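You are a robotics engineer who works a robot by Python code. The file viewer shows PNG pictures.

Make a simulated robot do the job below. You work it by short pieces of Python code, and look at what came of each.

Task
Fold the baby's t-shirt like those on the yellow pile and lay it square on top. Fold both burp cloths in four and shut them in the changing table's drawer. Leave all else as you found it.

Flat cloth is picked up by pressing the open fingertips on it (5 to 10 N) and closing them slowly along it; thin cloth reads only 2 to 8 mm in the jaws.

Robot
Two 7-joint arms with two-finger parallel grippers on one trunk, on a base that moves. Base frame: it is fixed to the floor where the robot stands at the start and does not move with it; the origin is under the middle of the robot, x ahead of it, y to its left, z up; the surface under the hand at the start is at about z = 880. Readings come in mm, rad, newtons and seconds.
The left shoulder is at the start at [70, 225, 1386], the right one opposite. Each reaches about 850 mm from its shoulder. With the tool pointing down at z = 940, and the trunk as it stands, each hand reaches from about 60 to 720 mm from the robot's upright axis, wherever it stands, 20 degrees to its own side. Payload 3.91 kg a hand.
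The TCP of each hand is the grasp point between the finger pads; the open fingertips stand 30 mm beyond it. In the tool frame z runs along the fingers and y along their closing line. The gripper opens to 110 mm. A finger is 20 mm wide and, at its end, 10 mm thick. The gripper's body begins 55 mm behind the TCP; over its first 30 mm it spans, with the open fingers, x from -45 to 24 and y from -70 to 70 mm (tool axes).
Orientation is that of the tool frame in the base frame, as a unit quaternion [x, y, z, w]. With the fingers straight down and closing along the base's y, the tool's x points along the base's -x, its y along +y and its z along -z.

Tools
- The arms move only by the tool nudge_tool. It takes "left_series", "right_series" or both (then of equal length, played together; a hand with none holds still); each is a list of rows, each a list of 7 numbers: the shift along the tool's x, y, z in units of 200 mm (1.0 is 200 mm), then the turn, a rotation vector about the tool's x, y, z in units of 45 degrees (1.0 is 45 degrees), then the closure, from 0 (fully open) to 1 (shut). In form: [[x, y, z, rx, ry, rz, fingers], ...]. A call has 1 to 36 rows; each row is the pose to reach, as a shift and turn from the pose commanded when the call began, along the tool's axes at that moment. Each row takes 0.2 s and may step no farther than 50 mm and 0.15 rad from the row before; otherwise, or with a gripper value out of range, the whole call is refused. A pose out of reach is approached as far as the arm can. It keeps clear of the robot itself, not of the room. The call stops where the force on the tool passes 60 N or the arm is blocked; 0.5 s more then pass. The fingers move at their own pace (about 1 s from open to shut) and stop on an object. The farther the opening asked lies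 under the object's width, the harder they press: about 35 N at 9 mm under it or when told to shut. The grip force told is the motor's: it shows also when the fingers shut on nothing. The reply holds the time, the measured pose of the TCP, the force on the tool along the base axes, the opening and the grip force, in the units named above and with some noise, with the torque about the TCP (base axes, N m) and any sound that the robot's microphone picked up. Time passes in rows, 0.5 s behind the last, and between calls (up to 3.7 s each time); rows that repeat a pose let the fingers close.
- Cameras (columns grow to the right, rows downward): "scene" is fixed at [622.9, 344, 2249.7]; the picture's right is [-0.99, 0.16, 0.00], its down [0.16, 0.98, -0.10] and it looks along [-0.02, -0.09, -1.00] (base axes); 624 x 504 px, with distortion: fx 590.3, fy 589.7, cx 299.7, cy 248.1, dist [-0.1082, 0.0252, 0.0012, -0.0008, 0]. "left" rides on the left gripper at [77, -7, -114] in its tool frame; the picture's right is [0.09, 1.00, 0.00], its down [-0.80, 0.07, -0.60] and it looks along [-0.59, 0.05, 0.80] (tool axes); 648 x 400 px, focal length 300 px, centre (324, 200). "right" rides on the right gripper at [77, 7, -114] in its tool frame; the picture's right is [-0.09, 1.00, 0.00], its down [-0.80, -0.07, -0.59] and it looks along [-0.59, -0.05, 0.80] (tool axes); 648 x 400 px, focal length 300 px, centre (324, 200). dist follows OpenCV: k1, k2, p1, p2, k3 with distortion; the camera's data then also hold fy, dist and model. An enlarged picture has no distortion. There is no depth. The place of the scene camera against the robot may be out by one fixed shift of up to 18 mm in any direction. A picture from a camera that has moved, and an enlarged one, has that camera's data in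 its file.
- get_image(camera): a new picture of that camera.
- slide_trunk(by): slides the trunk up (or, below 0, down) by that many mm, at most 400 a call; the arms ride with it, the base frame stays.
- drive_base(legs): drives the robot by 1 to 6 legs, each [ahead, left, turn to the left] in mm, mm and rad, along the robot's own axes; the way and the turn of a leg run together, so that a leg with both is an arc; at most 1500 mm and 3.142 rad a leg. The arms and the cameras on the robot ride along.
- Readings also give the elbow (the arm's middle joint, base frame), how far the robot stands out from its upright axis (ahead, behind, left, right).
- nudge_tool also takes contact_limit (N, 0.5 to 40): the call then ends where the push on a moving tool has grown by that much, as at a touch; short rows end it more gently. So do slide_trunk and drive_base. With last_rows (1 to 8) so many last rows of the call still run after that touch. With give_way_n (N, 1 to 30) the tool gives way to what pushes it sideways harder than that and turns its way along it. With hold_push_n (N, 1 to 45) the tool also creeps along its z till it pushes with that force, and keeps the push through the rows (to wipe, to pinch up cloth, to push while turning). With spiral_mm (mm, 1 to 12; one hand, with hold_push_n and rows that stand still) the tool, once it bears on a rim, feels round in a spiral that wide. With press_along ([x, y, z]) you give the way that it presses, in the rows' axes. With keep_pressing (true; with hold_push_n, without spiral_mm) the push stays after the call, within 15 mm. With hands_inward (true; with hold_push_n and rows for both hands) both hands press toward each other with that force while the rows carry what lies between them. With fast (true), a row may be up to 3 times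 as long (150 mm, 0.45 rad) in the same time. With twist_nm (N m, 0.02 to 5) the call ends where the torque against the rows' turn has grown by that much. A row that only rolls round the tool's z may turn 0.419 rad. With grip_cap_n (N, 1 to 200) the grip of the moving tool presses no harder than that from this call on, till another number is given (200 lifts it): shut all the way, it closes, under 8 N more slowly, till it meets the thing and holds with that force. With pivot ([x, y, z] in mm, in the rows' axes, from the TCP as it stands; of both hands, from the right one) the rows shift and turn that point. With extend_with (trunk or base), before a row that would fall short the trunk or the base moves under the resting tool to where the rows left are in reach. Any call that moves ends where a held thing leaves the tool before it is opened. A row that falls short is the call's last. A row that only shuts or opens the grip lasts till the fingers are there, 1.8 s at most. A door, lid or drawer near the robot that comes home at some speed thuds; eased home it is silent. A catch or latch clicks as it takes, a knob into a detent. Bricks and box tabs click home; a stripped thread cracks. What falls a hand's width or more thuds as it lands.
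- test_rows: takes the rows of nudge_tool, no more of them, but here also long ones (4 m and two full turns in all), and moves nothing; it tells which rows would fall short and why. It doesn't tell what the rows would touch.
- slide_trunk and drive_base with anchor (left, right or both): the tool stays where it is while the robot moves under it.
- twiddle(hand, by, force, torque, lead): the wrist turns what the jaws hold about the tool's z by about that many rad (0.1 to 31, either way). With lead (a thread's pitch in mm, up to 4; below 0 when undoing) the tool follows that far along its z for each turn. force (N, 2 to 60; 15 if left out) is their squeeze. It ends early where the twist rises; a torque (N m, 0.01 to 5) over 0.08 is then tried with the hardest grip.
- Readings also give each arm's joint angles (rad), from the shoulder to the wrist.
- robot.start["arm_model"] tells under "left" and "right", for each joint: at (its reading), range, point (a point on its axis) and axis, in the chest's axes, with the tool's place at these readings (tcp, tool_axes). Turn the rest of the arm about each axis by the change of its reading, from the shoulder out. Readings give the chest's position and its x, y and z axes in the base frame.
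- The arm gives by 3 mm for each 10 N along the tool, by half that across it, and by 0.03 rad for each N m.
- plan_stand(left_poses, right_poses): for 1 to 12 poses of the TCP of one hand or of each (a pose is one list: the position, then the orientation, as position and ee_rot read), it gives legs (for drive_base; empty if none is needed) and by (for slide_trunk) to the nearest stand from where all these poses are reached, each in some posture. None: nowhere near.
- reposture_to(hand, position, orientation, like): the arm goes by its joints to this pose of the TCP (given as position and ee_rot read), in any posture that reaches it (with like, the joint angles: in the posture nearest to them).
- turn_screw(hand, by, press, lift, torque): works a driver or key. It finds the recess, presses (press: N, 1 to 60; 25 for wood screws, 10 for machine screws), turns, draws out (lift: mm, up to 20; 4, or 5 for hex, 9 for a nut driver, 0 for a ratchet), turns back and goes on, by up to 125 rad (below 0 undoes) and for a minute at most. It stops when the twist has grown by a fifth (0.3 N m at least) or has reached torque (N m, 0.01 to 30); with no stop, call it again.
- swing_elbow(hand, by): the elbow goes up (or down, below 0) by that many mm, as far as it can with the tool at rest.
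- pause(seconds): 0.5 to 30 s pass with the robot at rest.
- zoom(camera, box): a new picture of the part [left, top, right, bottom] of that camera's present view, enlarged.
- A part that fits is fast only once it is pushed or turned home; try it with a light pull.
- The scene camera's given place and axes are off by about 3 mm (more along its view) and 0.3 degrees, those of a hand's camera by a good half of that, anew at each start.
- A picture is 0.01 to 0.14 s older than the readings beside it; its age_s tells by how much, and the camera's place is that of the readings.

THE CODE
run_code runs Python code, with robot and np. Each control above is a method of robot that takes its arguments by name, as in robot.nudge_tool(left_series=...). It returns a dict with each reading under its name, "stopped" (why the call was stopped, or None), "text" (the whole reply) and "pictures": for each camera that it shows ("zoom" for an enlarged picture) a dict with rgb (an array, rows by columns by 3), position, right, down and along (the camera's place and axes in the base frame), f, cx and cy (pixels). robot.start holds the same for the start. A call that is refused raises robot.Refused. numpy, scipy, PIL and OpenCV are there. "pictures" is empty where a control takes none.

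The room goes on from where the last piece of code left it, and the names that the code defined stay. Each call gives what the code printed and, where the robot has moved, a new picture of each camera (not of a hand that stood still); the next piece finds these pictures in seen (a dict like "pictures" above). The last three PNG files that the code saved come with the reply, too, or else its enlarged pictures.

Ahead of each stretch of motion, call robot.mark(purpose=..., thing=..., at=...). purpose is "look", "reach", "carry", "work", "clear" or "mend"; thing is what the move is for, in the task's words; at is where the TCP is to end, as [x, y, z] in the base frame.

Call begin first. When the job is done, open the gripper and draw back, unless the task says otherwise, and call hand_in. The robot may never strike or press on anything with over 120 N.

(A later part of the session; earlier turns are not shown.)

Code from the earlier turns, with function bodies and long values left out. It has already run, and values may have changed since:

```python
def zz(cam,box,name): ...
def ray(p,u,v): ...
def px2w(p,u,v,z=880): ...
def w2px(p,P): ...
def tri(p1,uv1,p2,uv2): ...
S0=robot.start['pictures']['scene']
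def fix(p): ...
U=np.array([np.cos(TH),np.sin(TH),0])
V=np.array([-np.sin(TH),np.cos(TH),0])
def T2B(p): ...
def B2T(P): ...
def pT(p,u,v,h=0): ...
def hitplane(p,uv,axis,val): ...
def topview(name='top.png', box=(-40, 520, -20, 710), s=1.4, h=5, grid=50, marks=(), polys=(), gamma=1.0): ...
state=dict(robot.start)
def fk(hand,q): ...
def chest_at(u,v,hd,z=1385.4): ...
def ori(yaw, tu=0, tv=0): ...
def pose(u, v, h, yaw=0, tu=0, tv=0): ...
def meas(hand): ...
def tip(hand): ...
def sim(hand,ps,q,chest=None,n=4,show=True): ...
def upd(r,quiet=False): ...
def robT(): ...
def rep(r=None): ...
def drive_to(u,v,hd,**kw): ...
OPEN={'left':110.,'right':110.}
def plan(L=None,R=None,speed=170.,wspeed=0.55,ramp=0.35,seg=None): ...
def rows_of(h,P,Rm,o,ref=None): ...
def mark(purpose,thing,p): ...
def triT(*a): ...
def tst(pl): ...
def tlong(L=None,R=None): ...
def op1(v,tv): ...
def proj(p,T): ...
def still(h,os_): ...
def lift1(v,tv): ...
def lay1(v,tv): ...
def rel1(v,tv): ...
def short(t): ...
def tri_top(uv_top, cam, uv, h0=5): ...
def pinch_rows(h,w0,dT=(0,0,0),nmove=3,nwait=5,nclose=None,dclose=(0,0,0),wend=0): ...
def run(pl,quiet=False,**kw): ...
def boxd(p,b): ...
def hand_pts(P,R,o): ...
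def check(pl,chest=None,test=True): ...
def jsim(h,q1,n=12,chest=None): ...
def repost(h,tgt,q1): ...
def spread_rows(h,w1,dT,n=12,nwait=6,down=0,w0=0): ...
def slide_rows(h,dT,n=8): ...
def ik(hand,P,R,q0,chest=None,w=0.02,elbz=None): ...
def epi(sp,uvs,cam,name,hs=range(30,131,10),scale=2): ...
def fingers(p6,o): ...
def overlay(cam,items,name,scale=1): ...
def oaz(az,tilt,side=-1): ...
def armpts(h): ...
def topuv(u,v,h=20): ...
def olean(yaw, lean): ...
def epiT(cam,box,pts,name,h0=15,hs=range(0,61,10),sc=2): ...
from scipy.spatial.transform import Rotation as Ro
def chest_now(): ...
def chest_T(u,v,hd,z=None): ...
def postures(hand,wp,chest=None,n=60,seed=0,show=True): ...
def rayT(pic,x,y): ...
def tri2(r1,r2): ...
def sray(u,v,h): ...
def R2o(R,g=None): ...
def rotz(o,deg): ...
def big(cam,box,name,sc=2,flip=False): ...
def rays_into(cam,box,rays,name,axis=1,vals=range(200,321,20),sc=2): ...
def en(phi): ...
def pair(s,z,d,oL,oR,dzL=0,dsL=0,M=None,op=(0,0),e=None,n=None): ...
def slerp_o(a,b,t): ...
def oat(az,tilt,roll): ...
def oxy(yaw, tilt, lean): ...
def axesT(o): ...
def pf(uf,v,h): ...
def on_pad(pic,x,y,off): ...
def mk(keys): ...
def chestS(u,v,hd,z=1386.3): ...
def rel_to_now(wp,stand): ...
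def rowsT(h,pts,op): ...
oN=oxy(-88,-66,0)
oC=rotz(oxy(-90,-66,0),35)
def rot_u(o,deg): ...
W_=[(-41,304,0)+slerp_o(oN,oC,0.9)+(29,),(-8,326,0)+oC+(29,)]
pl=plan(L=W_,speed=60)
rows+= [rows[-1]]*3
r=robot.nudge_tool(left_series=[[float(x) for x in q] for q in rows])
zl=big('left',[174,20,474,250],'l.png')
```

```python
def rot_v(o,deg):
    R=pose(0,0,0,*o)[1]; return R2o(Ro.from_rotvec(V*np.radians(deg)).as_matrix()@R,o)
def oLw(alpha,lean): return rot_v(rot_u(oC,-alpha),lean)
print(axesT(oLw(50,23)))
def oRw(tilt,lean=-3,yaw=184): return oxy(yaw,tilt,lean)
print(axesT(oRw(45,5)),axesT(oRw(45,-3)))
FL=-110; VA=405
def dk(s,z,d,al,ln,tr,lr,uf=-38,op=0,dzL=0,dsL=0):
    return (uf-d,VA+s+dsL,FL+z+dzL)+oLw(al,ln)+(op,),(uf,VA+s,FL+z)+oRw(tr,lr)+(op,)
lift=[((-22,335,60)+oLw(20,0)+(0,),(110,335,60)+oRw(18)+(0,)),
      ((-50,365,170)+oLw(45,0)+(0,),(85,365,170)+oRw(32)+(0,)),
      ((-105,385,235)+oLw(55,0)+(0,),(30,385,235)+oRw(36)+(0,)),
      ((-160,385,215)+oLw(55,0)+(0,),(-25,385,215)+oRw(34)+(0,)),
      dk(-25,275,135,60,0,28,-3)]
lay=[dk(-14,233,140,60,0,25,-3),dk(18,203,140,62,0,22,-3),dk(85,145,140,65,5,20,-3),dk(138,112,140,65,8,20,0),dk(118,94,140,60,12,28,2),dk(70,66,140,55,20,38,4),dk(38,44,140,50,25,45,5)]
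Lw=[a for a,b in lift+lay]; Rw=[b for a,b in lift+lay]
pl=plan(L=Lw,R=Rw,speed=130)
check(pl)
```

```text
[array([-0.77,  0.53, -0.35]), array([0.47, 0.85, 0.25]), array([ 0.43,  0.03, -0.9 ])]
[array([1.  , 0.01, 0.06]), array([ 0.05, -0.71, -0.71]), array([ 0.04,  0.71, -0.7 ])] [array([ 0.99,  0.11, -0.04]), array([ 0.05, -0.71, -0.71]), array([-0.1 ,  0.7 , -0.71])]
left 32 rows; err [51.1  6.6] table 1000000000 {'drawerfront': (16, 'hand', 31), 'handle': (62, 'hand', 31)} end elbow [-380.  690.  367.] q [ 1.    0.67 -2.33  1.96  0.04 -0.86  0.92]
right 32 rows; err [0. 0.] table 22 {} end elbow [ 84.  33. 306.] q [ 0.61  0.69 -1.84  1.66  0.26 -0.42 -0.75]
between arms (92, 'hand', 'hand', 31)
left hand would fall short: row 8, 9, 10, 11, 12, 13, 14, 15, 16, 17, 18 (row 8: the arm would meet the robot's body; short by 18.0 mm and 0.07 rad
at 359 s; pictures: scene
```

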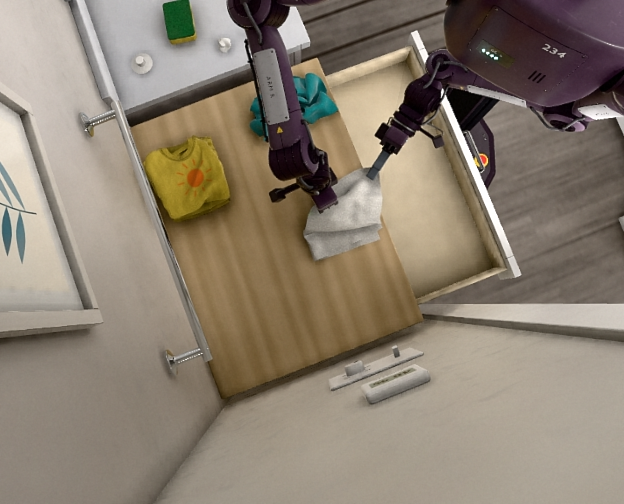

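```python
lift=[((-8,337,60)+oLw(20,0)+(0,),(124,337,60)+oRw(18)+(0,)),
      ((-8,365,160)+oLw(45,5)+(0,),(127,365,160)+oRw(32)+(0,)),
      ((-8,385,240)+oLw(55,8)+(0,),(129,385,240)+oRw(36)+(0,))]
Lw=[a for a,b in lift]; Rw=[b for a,b in lift]
pl=plan(L=Lw,R=Rw,speed=150)
print(check(pl))
stand=(-332.2-167,215.4+0,39.5)
lay=[dk(-20,275,138,58,8,28,-3),dk(-14,233,140,60,8,25,-3),dk(18,203,140,62,8,22,-3),dk(85,145,140,65,8,20,-3),dk(138,112,140,65,8,20,0),dk(118,94,140,60,12,28,2),dk(70,66,140,55,20,38,4),dk(38,44,140,50,25,45,5)]
Lw2=Lw+[rel_to_now(a,stand) for a,b in lay]; Rw2=Rw+[rel_to_now(b,stand) for a,b in lay]
pl2=plan(L=Lw2,R=Rw2,speed=150)
print(check(pl2))
```

```text
left 12 rows; err [7.6 4. ] table 1000000000 {} end elbow [-406.  276.  251.] q [-0.36 -0.38 -0.96  2.31  1.45 -1.09 -2.16]
right 12 rows; err [0. 0.] table 85 {} end elbow [121. -69. 452.] q [ 0.96  1.24 -0.98  2.12 -1.06 -0.01 -0.18]
between arms (121, 'hand', 'hand', 0)
left hand would fall short: row 8, 12 (row 8: the arm would meet the robot's body; short by 9.0 mm and 0.035 rad
False
left 27 rows; err [7.6 4. ] table 33 {'wallL': (64, 'wrist', 21)} end elbow [-450.  416.  211.] q [-0.16  0.07 -0.63  1.59  0.07 -1.   -0.68]
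right 27 rows; err [0. 0.] table -49 {} end elbow [ 89.  11. 318.] q [ 0.57  0.78 -1.41  1.4  -0.13 -0.08 -0.79]
between arms (92, 'hand', 'hand', 26)
left hand would fall short: row 8, 11 (row 8: the arm would meet the robot's body; short by 29.0 mm and 0.105 rad
False
at 359 s; pictures: scene
```

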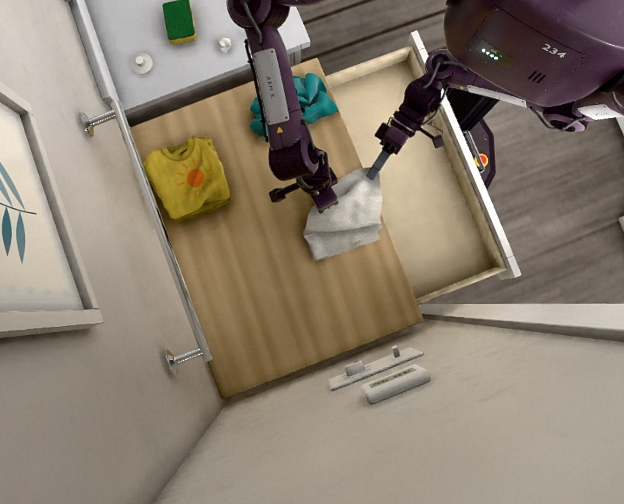

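```python
for nm,lift in {
 'a':[((-8,350,50)+oLw(25,0)+(0,),(124,350,50)+oRw(18)+(0,)),
      ((-4,400,140)+oLw(55,5)+(0,),(131,400,140)+oRw(32)+(0,)),
      ((0,430,235)+oLw(65,8)+(0,),(137,430,235)+oRw(36)+(0,))],
 'b':[((-8,350,50)+oLw(40,0)+(0,),(124,350,50)+oRw(18)+(0,)),
      ((-4,400,140)+oLw(70,0)+(0,),(131,400,140)+oRw(32)+(0,)),
      ((0,430,235)+oLw(75,0)+(0,),(137,430,235)+oRw(36)+(0,))],
 'c':[((-8,350,50)+oLw(40,8)+(0,),(124,350,50)+oRw(18)+(0,)),
      ((-4,400,140)+oLw(60,15)+(0,),(131,400,140)+oRw(32)+(0,)),
      ((0,430,235)+oLw(65,18)+(0,),(137,430,235)+oRw(36)+(0,))]}.items():
    pl=plan(L=[a for a,b in lift],R=[b for a,b in lift],speed=150)
    print(nm,check(pl))
```

```text
left 14 rows; err [0. 0.] table 1000000000 {} end elbow [-424.  315.  232.] q [-0.33 -0.25 -0.55  2.34  0.23 -1.52 -0.99]
right 14 rows; err [0. 0.] table 83 {} end elbow [138. -23. 430.] q [ 1.    1.06 -1.    1.99 -1.12 -0.08 -0.19]
between arms (120, 'hand', 'hand', 0)
left hand would fall short: row 12 (row 12: the arm would meet the robot's body; short by 20.0 mm and 0.035 rad
a False
left 17 rows; err [0. 0.] table 1000000000 {} end elbow [-448.  528.  228.] q [ 0.08  0.34 -0.38  2.29 -1.22 -0.79  0.98]
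right 17 rows; err [0. 0.] table 82 {} end elbow [138. -23. 430.] q [ 1.    1.06 -1.    1.99 -1.12 -0.08 -0.19]
between arms (118, 'hand', 'hand', 3)
every row is in reach
b True
left 16 rows; err [0. 0.] table 1000000000 {} end elbow [-389.  420.  211.] q [ 0.01 -0.05 -0.71  2.25  0.6  -1.77 -0.95]
right 16 rows; err [0. 0.] table 81 {} end elbow [138. -23. 430.] q [ 1.    1.06 -1.    1.99 -1.12 -0.08 -0.19]
between arms (108, 'hand', 'hand', 9)
every row is in reach
c True
at 359 s; pictures: scene
```

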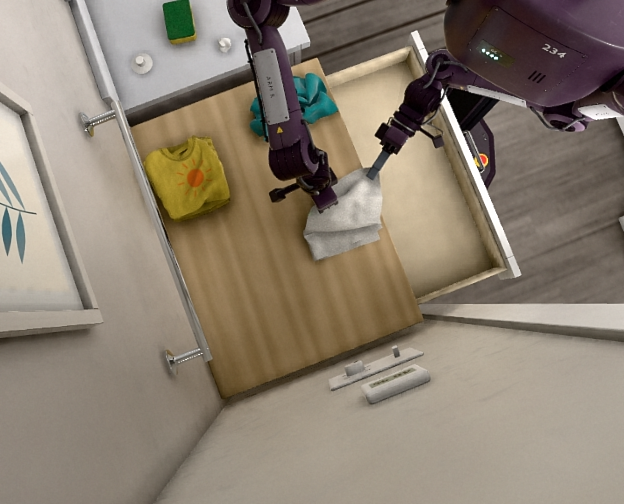

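```python
lift=[((-8,350,50)+oLw(40,0)+(0,),(124,350,50)+oRw(18)+(0,)),
      ((-4,400,140)+oLw(70,0)+(0,),(131,400,140)+oRw(32)+(0,)),
      ((0,430,235)+oLw(75,0)+(0,),(138,430,235)+oRw(36)+(0,))]
Lw=[a for a,b in lift]; Rw=[b for a,b in lift]
for stand in [(-332.2-176,215.4-45,39.5),(-332.2-140,215.4-45,39.5)]:
    lay=[dk(-20,275,138,75,0,28,-3),dk(-14,233,140,75,0,25,-3),dk(18,203,140,75,0,22,-3),dk(85,145,140,75,3,20,-3),dk(138,112,140,72,6,20,0),dk(118,94,140,66,12,28,2),dk(70,66,140,58,20,38,4),dk(38,44,140,50,25,45,5)]
    Lw2=Lw+[rel_to_now(a,stand) for a,b in lay]; Rw2=Rw+[rel_to_now(b,stand) for a,b in lay]
    pl2=plan(L=Lw2,R=Rw2,speed=150)
    print(check(pl2))
```

```text
left 32 rows; err [0. 0.] table 33 {'wallL': (3, 'wrist', 25)} end elbow [-429.  536.  229.] q [ 0.17  0.35 -0.86  1.53 -0.4  -0.92  0.07]
right 32 rows; err [0. 0.] table -49 {} end elbow [ 90.  50. 309.] q [ 0.64  0.65 -1.42  1.27 -0.18 -0.08 -0.76]
between arms (92, 'hand', 'hand', 31)
every row is in reach
True
left 32 rows; err [0. 0.] table 1000000000 {'wallL': (16, 'hand', 25), 'drawerfront': (64, 'hand', 25)} end elbow [-466.  529.  231.] q [ 0.05  0.41 -0.8   1.64 -0.36 -0.93 -0.  ]
right 32 rows; err [0. 0.] table -49 {} end elbow [ 88.  46. 308.] q [ 0.63  0.66 -1.48  1.36 -0.11 -0.16 -0.74]
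between arms (92, 'hand', 'hand', 31)
every row is in reach
True
at 359 s; pictures: scene
```

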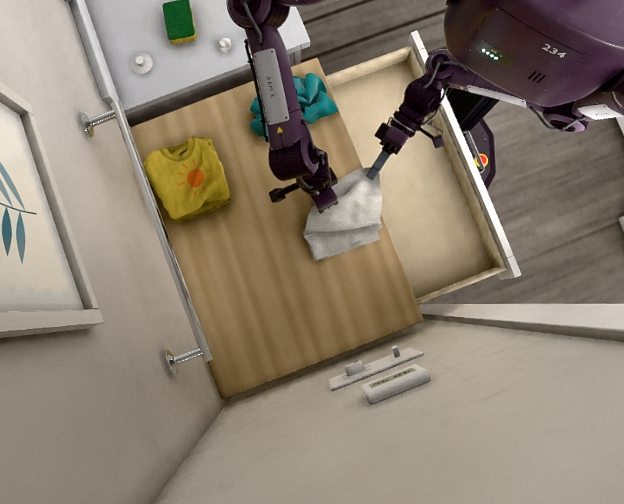

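```python
pl=plan(L=Lw,R=Rw,speed=150)
if check(pl):
    mark('carry','white burp cloth',Lw[-1])
    run(pl)
    zl=big('left',[0,0,648,400],'l.png'); zr=big('right',[0,0,648,400],'r.png')
    zs=big('scene',[240,130,460,310],'s.png')
```

```text
left 17 rows; err [0. 0.] table 1000000000 {} end elbow [-448.  528.  228.] q [ 0.08  0.34 -0.38  2.29 -1.22 -0.79  0.98]
right 17 rows; err [0. 0.] table 82 {} end elbow [138. -23. 430.] q [ 1.    1.06 -1.    1.99 -1.12 -0.08 -0.19]
between arms (118, 'hand', 'hand', 3)
every row is in reach
  > left joints allow a turn about the tool's z of: [4.189, -2.094]
  > right joints allow a turn about the tool's z of: [3.316, -2.793]
  > stops so far: 1
left tip [  1.6 431.  232.1] yaw -20 tu -50 tv 23 open 2.7 grip 35.7 F [ 4.4 -2.1 -1.1] elb [-439.  493.  216.] q [ 0.03  0.22 -0.3   2.28 -1.32 -0.85  0.93]
right tip [138.5 430.7 235.6] yaw -174 tu 7 tv -36 open 2.4 grip 4.8 F [-1.5  0.3 -1.5] elb [135. -23. 435.] q [ 1.01  1.07 -1.01  2.   -1.11 -0.07 -0.19]
t 363.1 robot [-332.2  215.4   39.5] chest z 1387.2
at 363 s; pictures: scene, right, left, l.png, r.png, s.png
```

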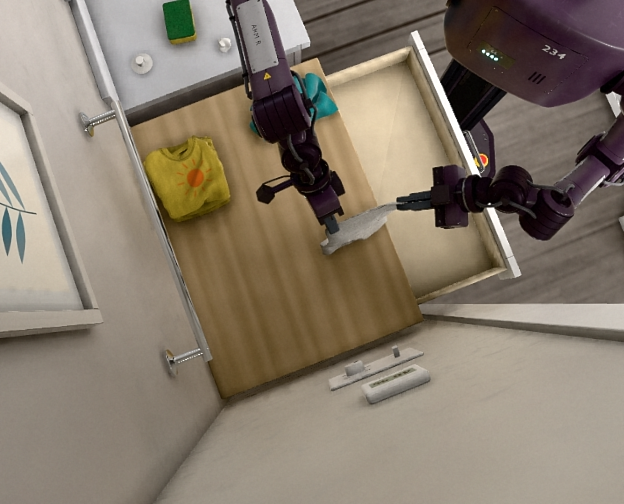

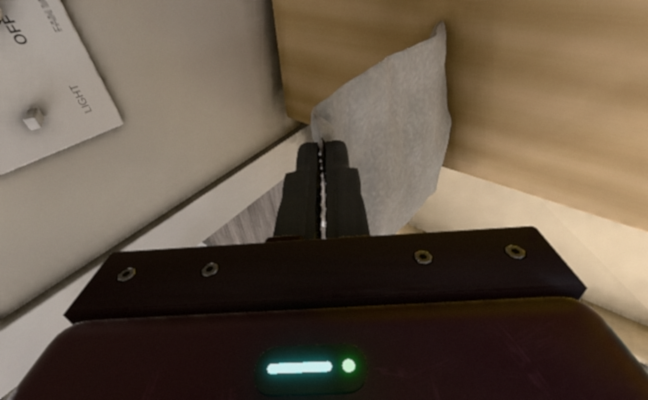

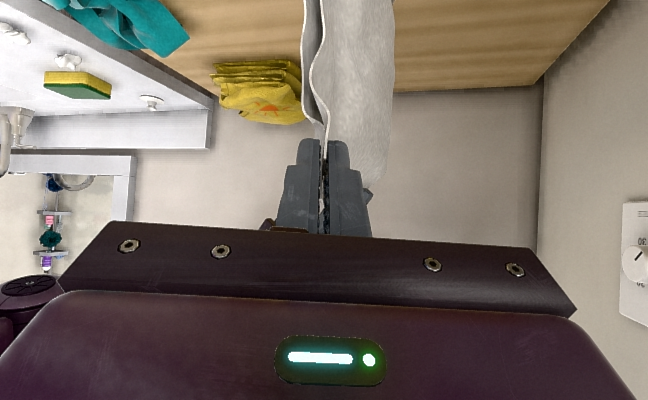

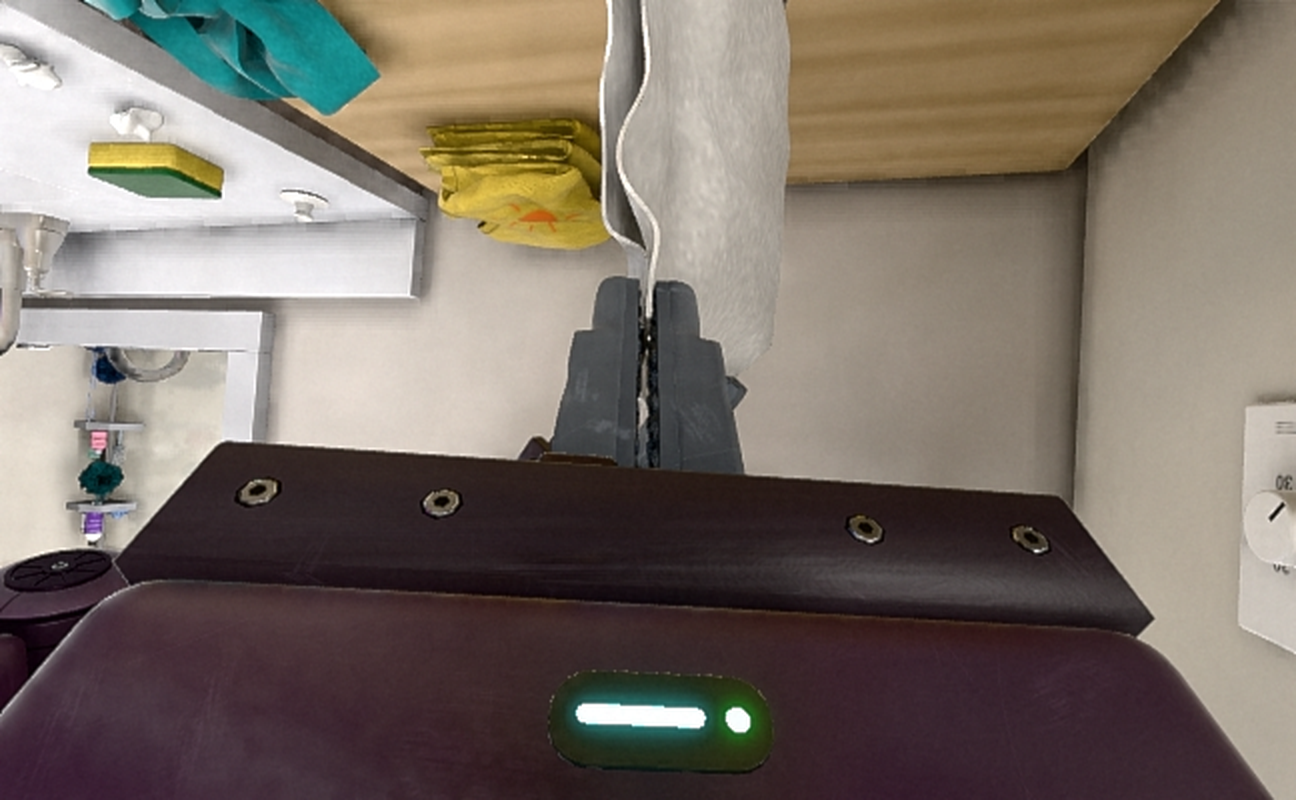

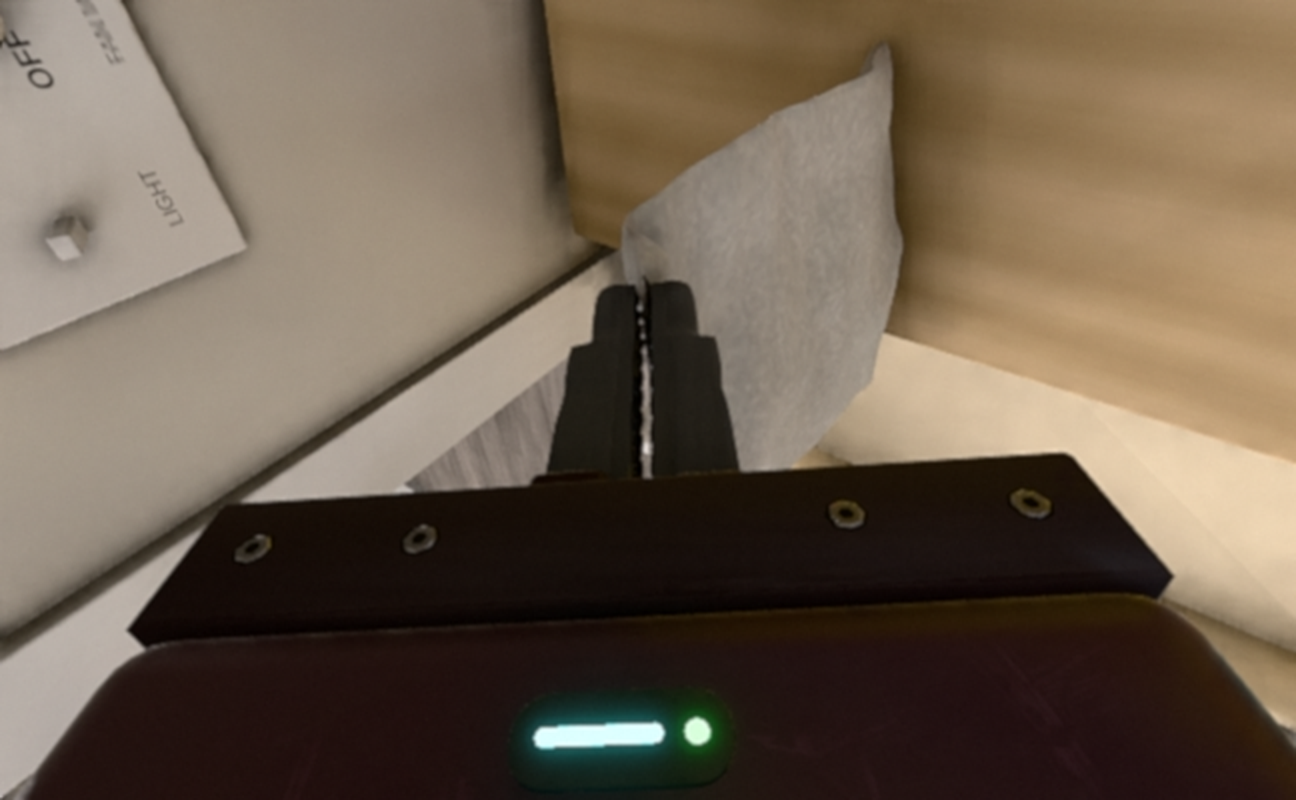

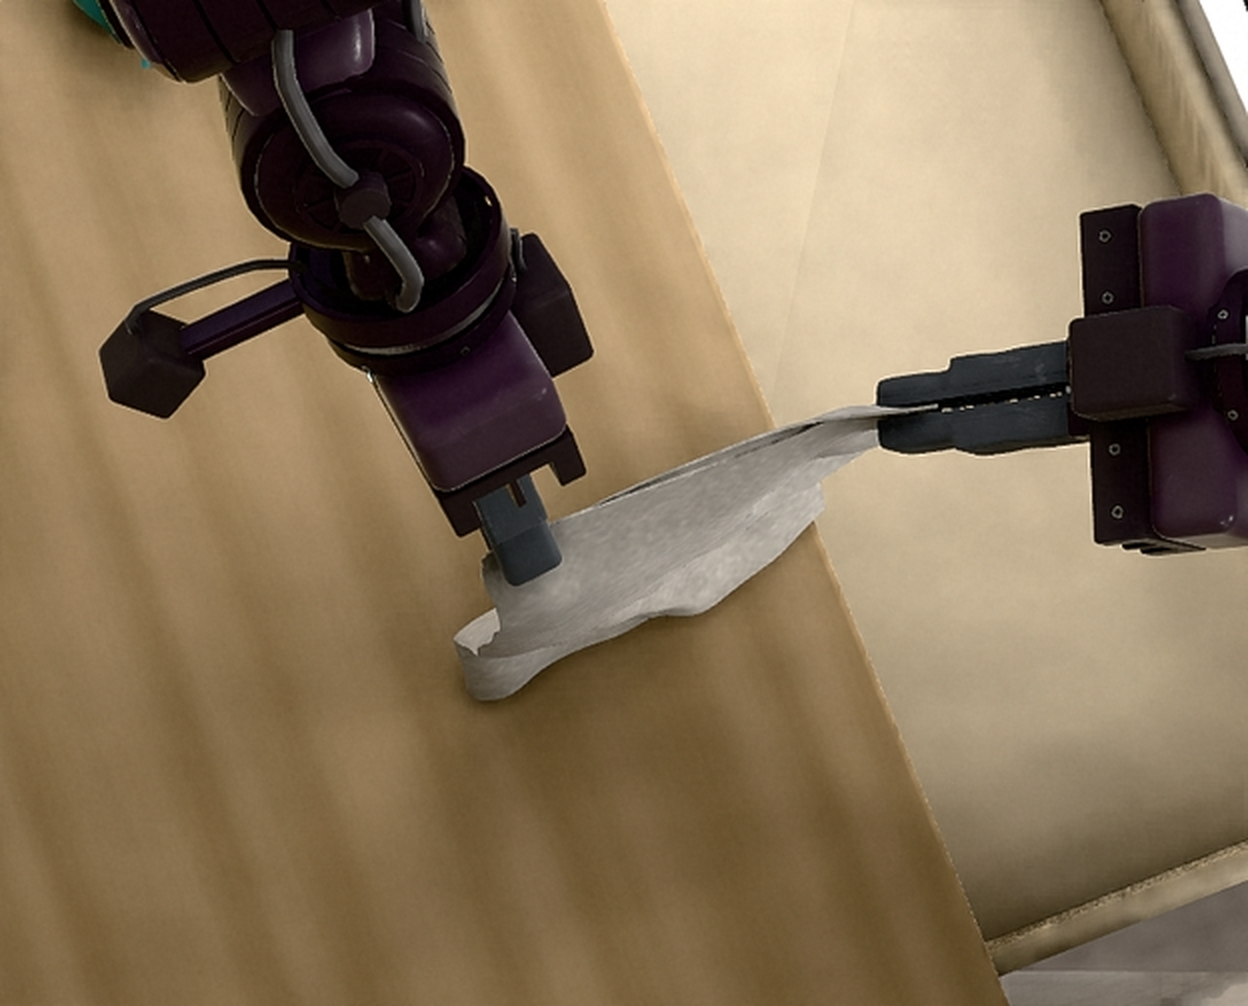

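```python
print('far bottom',tri2(rayT(zs,460/2,642/2),rayT(zr,886/2,44/2)))
print('near bottom',tri2(rayT(zs,822/2,515/2),rayT(zr,872/2,380/2)))
for p in [(460,642),(490,700),(700,612),(822,515)]: print(p,pT(zs,p[0]/2,p[1]/2,0).round())
topview('top.png',box=(-330,260,0,700),s=1.6,h=-110)
```

```text
far bottom (array([163.03, 437.81,  42.23]), np.float64(8.380915568362942))
near bottom (array([ -8.64, 423.79,  31.58]), np.float64(34.53962913894084))
(460, 642) [156. 433.   0.]
(490, 700) [153. 460.   0.]
(700, 612) [ 56. 457.   0.]
(822, 515) [ -7. 437.   0.]
at 363 s; pictures: top.png
```

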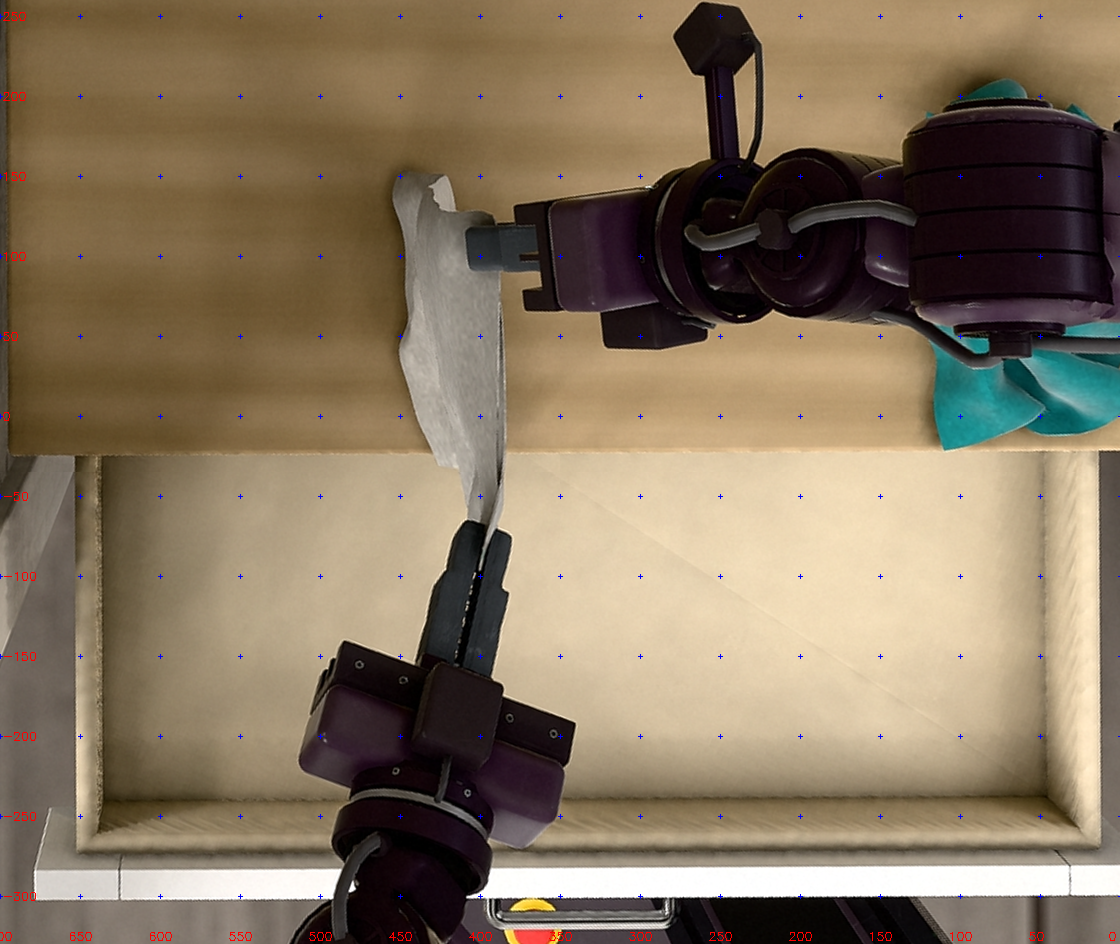

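```python
z=big('scene',[404,0,624,330],'s.png')
print([k for k in state if 'stand' in k or 'out' in k]); print(state['text'][-900:])
Sf=fix(S0)
for px in [(607,97),(622,120),(622,235)]:
    print(px,[B2T(px2w(Sf,px[0],px[1],zz)).round() for zz in (0,300,600)])
```

```text
['stands out', "left joints allow a turn about the tool's z of", "right joints allow a turn about the tool's z of"]
1.1]
left_torque: [0.25, 0.3, 0.07]
left_gripper_width: 2.7
left_gripper_force: 35.7
left_joint angles: [0.026, 0.215, -0.305, 2.276, -1.321, -0.848, 0.929]
left_elbow: [-51.0, 168.0, 1094.0]
right_position: [533.7, 204.8, 1137.9]
right_ee_rot: [0.942, 0.135, -0.067, -0.301]
right_force: [-1.5, 0.0, -1.5]
right_torque: [0.04, 0.08, 0.0]
right_gripper_width: 2.4
right_gripper_force: 4.8
right_joint angles: [1.012, 1.072, -1.009, 1.995, -1.114, -0.07, -0.187]
right_elbow: [614.0, -224.0, 1313.0]
left joints allow a turn about the tool's z of: [4.189, -2.094]
right joints allow a turn about the tool's z of: [3.316, -2.793]
trunk travel left (down, up): [-882.0, 58.0]
robot x, y, heading: [108.6, -82.8, 0.889]
stands out: [540.0, 260.0, 350.0, 560.0]
chest position: [112.2, -83.1, 1387.2]
chest axes: [[0.6287, 0.7776, -0.0031], [-0.7776, 0.6287, 0.001], [0.0027, 0.0018, 1.0]]
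stops so far: 1
(607, 97) [array([-1218.,   211.,  -878.]), array([-1022.,   255.,  -578.]), array([-826.,  300., -278.])]
(622, 120) [array([-1237.,   321.,  -878.]), array([-1039.,   351.,  -578.]), array([-840.,  381., -278.])]
(622, 235) [array([-1038.,   750.,  -878.]), array([-866.,  723., -578.]), array([-694.,  696., -278.])]
at 363 s; pictures: s.png
```

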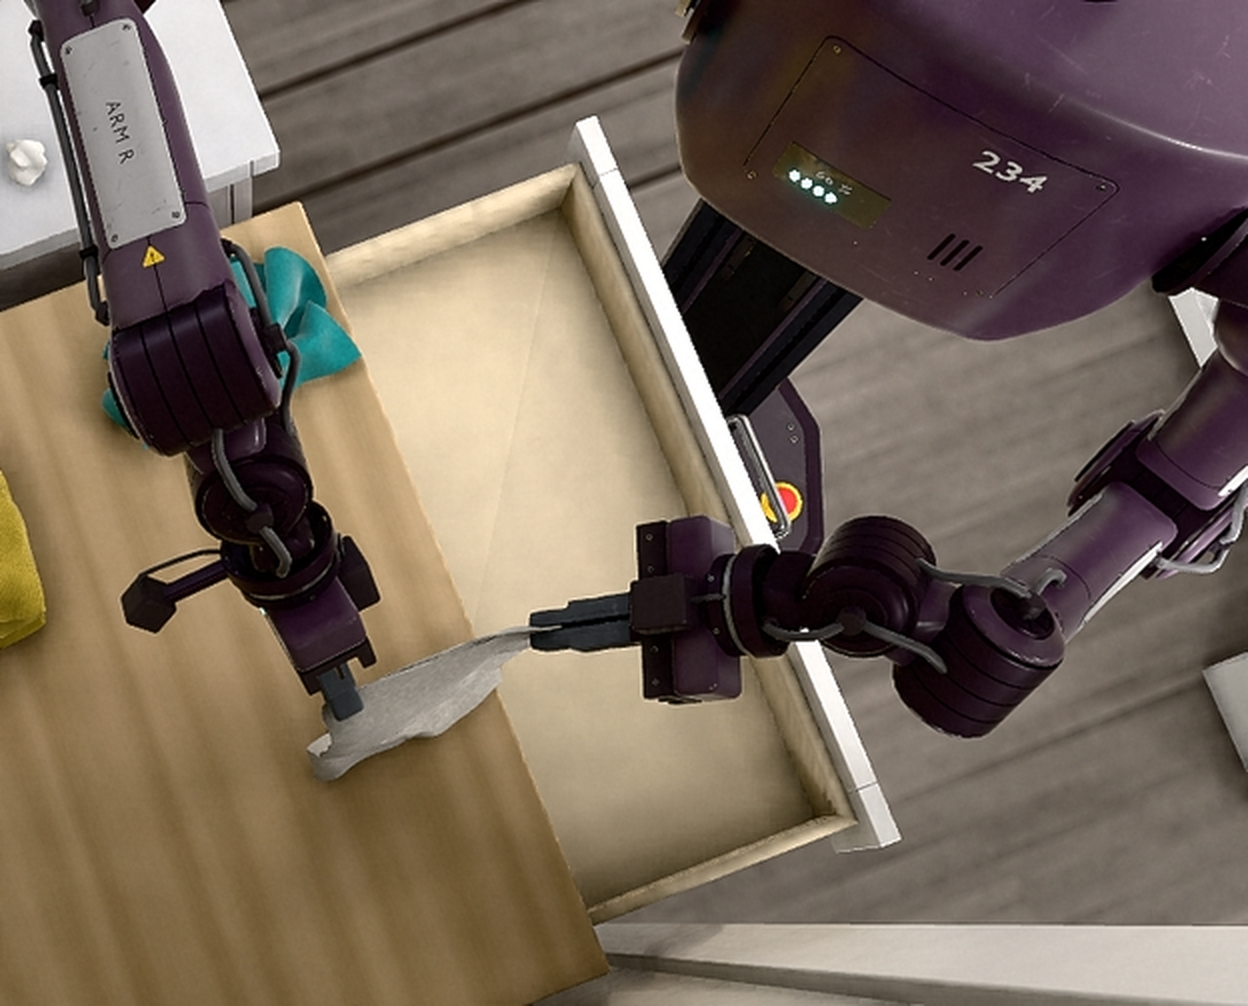

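```python
mark('carry','white burp cloth',(-38,385,235)+oRw(36))
drive_to(-332.2-178,215.4-45,39.5)
zl=big('left',[0,0,648,400],'l.png'); zr=big('right',[0,0,648,400],'r.png')
zs=big('scene',[320,100,540,280],'s.png')
```

```text
leg [-165.91   78.59] -0.0006274107348862891
  > stops so far: 1
left tip [-177.7  384.8  232.3] yaw -20 tu -50 tv 23 open 2.7 grip 35.3 F [ 2.7 -1.9 -1.2] elb [-617.  447.  216.] q [ 0.03  0.22 -0.3   2.28 -1.32 -0.85  0.93]
right tip [-40.5 384.3 235.5] yaw -174 tu 7 tv -36 open 2.4 grip 4.9 F [-1.8  2.1  0. ] elb [-43. -69. 434.] q [ 1.01  1.07 -1.01  1.99 -1.11 -0.07 -0.19]
t 365.6 robot [-513.6  167.4   39.7] chest z 1387.2
at 367 s; pictures: scene, right, left, l.png, r.png, s.png
```

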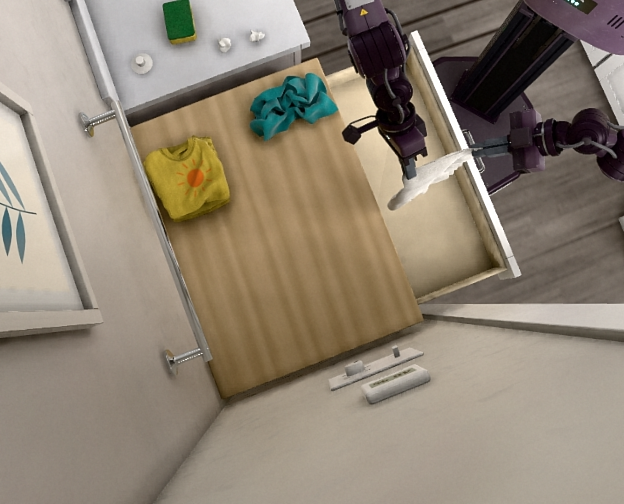

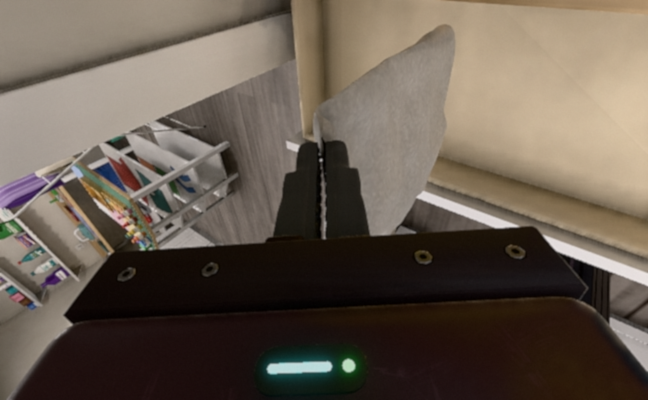

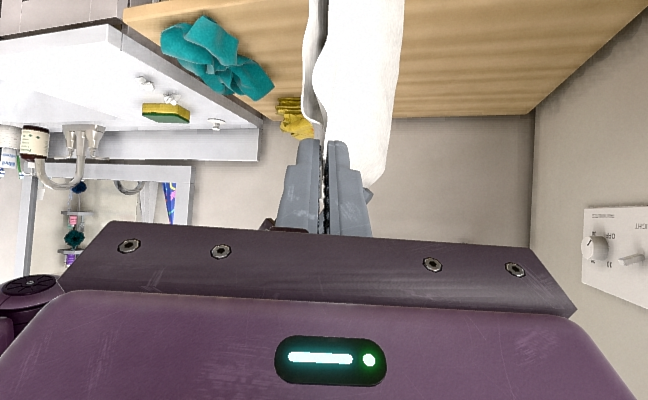

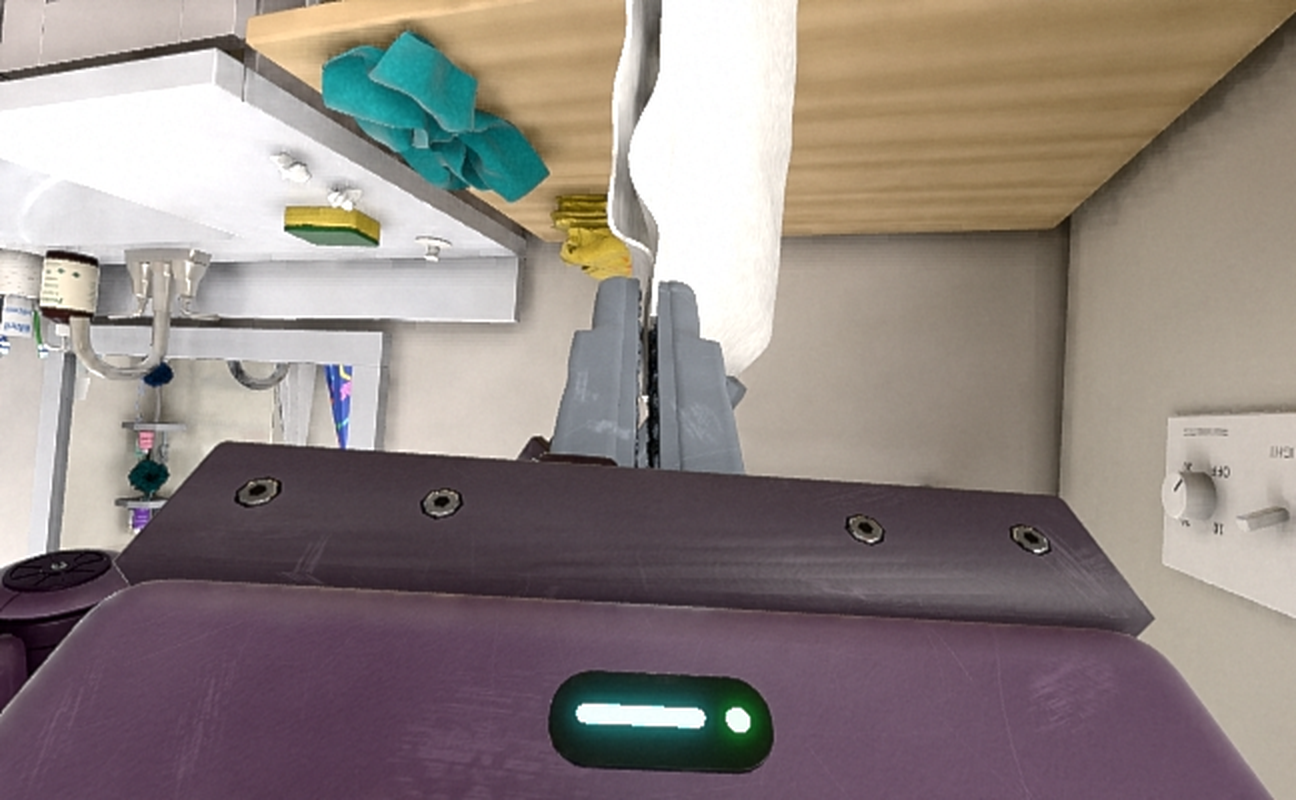

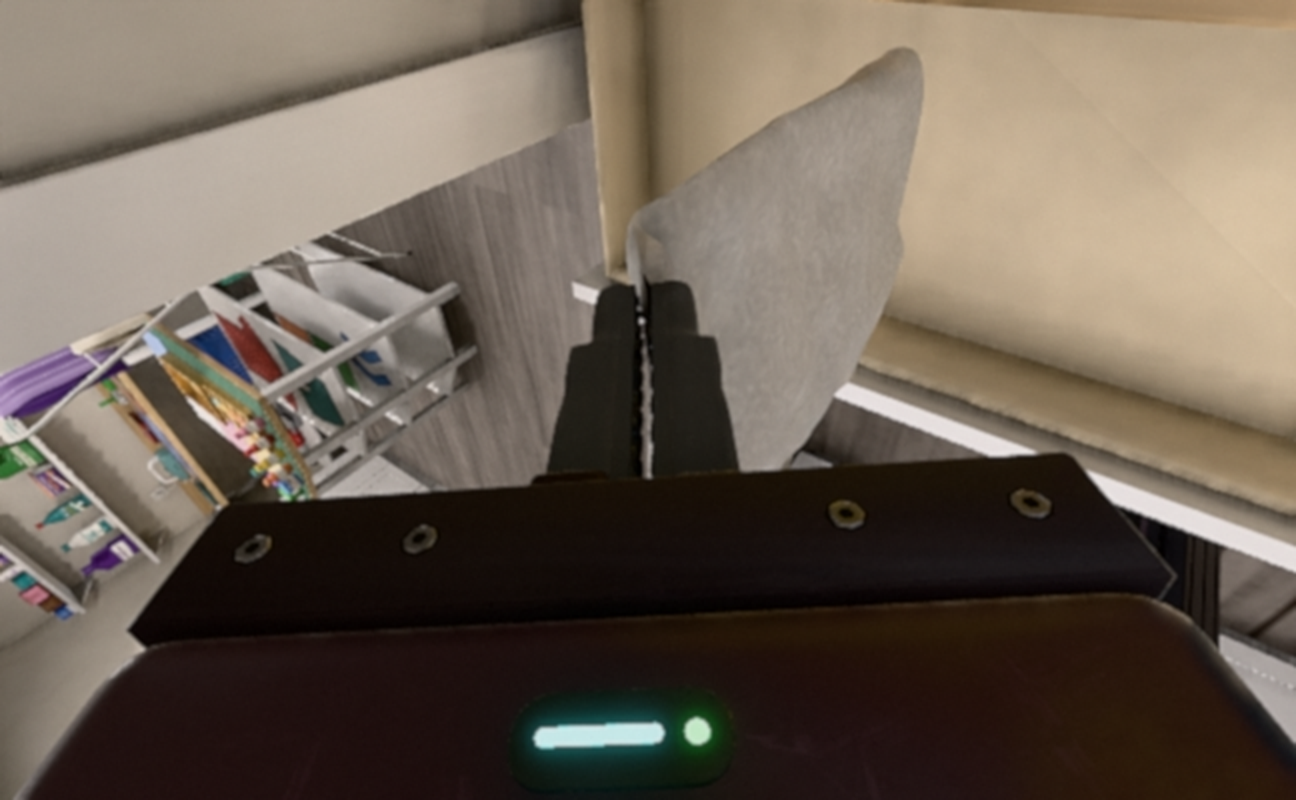

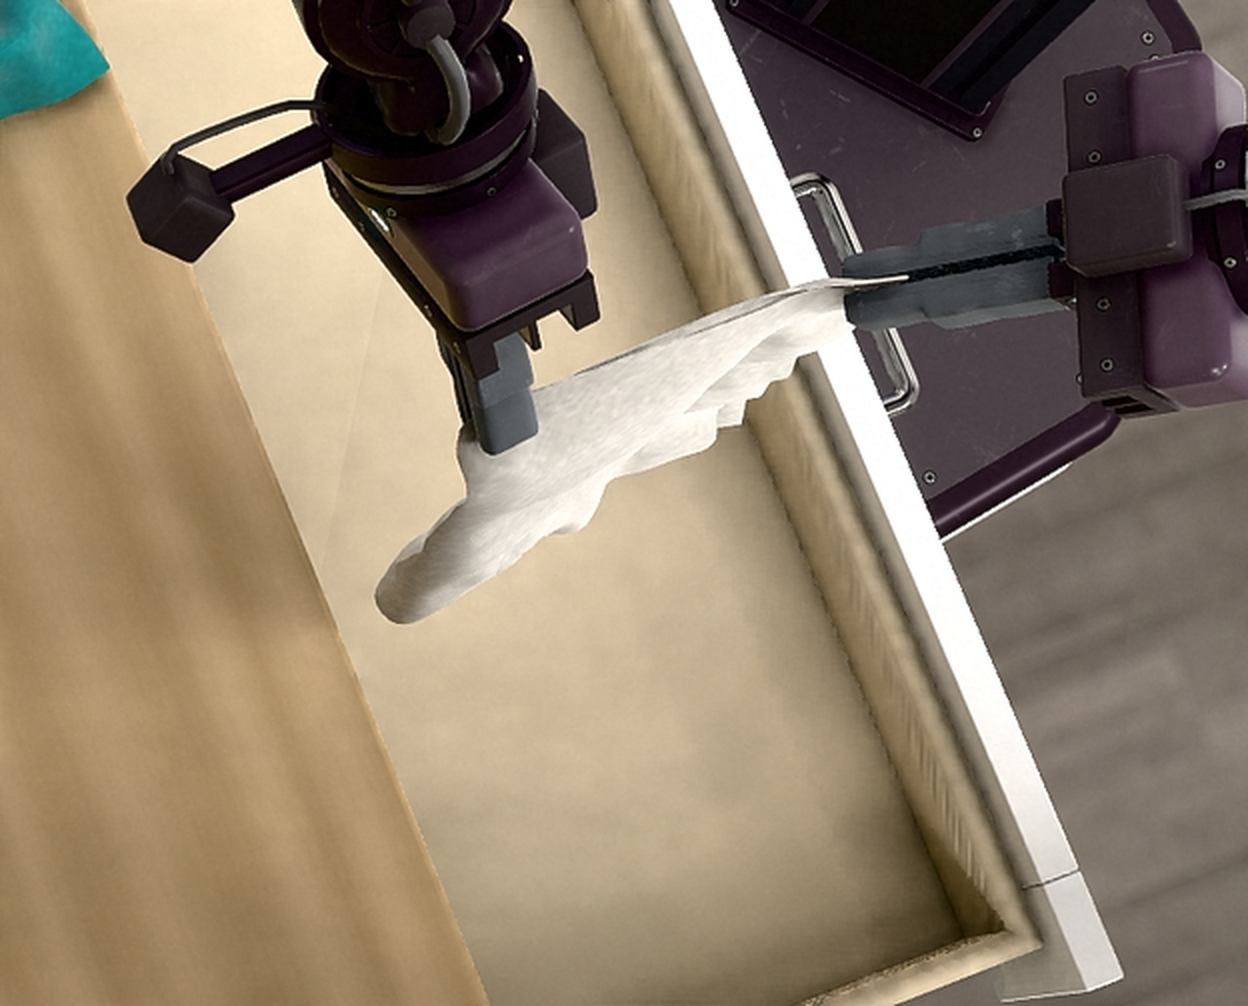

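```python
def line_from(p1,a1,b1,p2,a2,b2):
    c1,d1=rayT(p1,a1[0]/2,a1[1]/2); _,e1=rayT(p1,b1[0]/2,b1[1]/2); n1=np.cross(d1,e1)
    out=[]
    for q in (a2,b2):
        c2,d2=rayT(p2,q[0]/2,q[1]/2); out.append((c2+d2*((c1-c2)@n1)/(d2@n1)).round(1))
    return out
print('floor junction',line_from(zs,(750,428),(965,930),zr,(900,318),(1290,436)))
print('far bottom',tri2(rayT(zs,380/2,600/2),rayT(zr,905/2,47/2)))
print('near bottom',tri2(rayT(zs,738/2,425/2),rayT(zr,901/2,250/2)))
zr2=big('right',[380,0,540,230],'r.png')
zs2=big('scene',[380,140,480,220],'s.png')
```

```text
floor junction [array([-240.6,  382.4, -114.7]), array([-234.3,  134. , -105.4])]
far bottom (array([-26.91, 401.89, -20.56]), np.float64(3.3900420497234807))
near bottom (array([-214.07,  387.26, -125.41]), np.float64(54.31732640305961))
at 367 s; pictures: r.png, s.png
```

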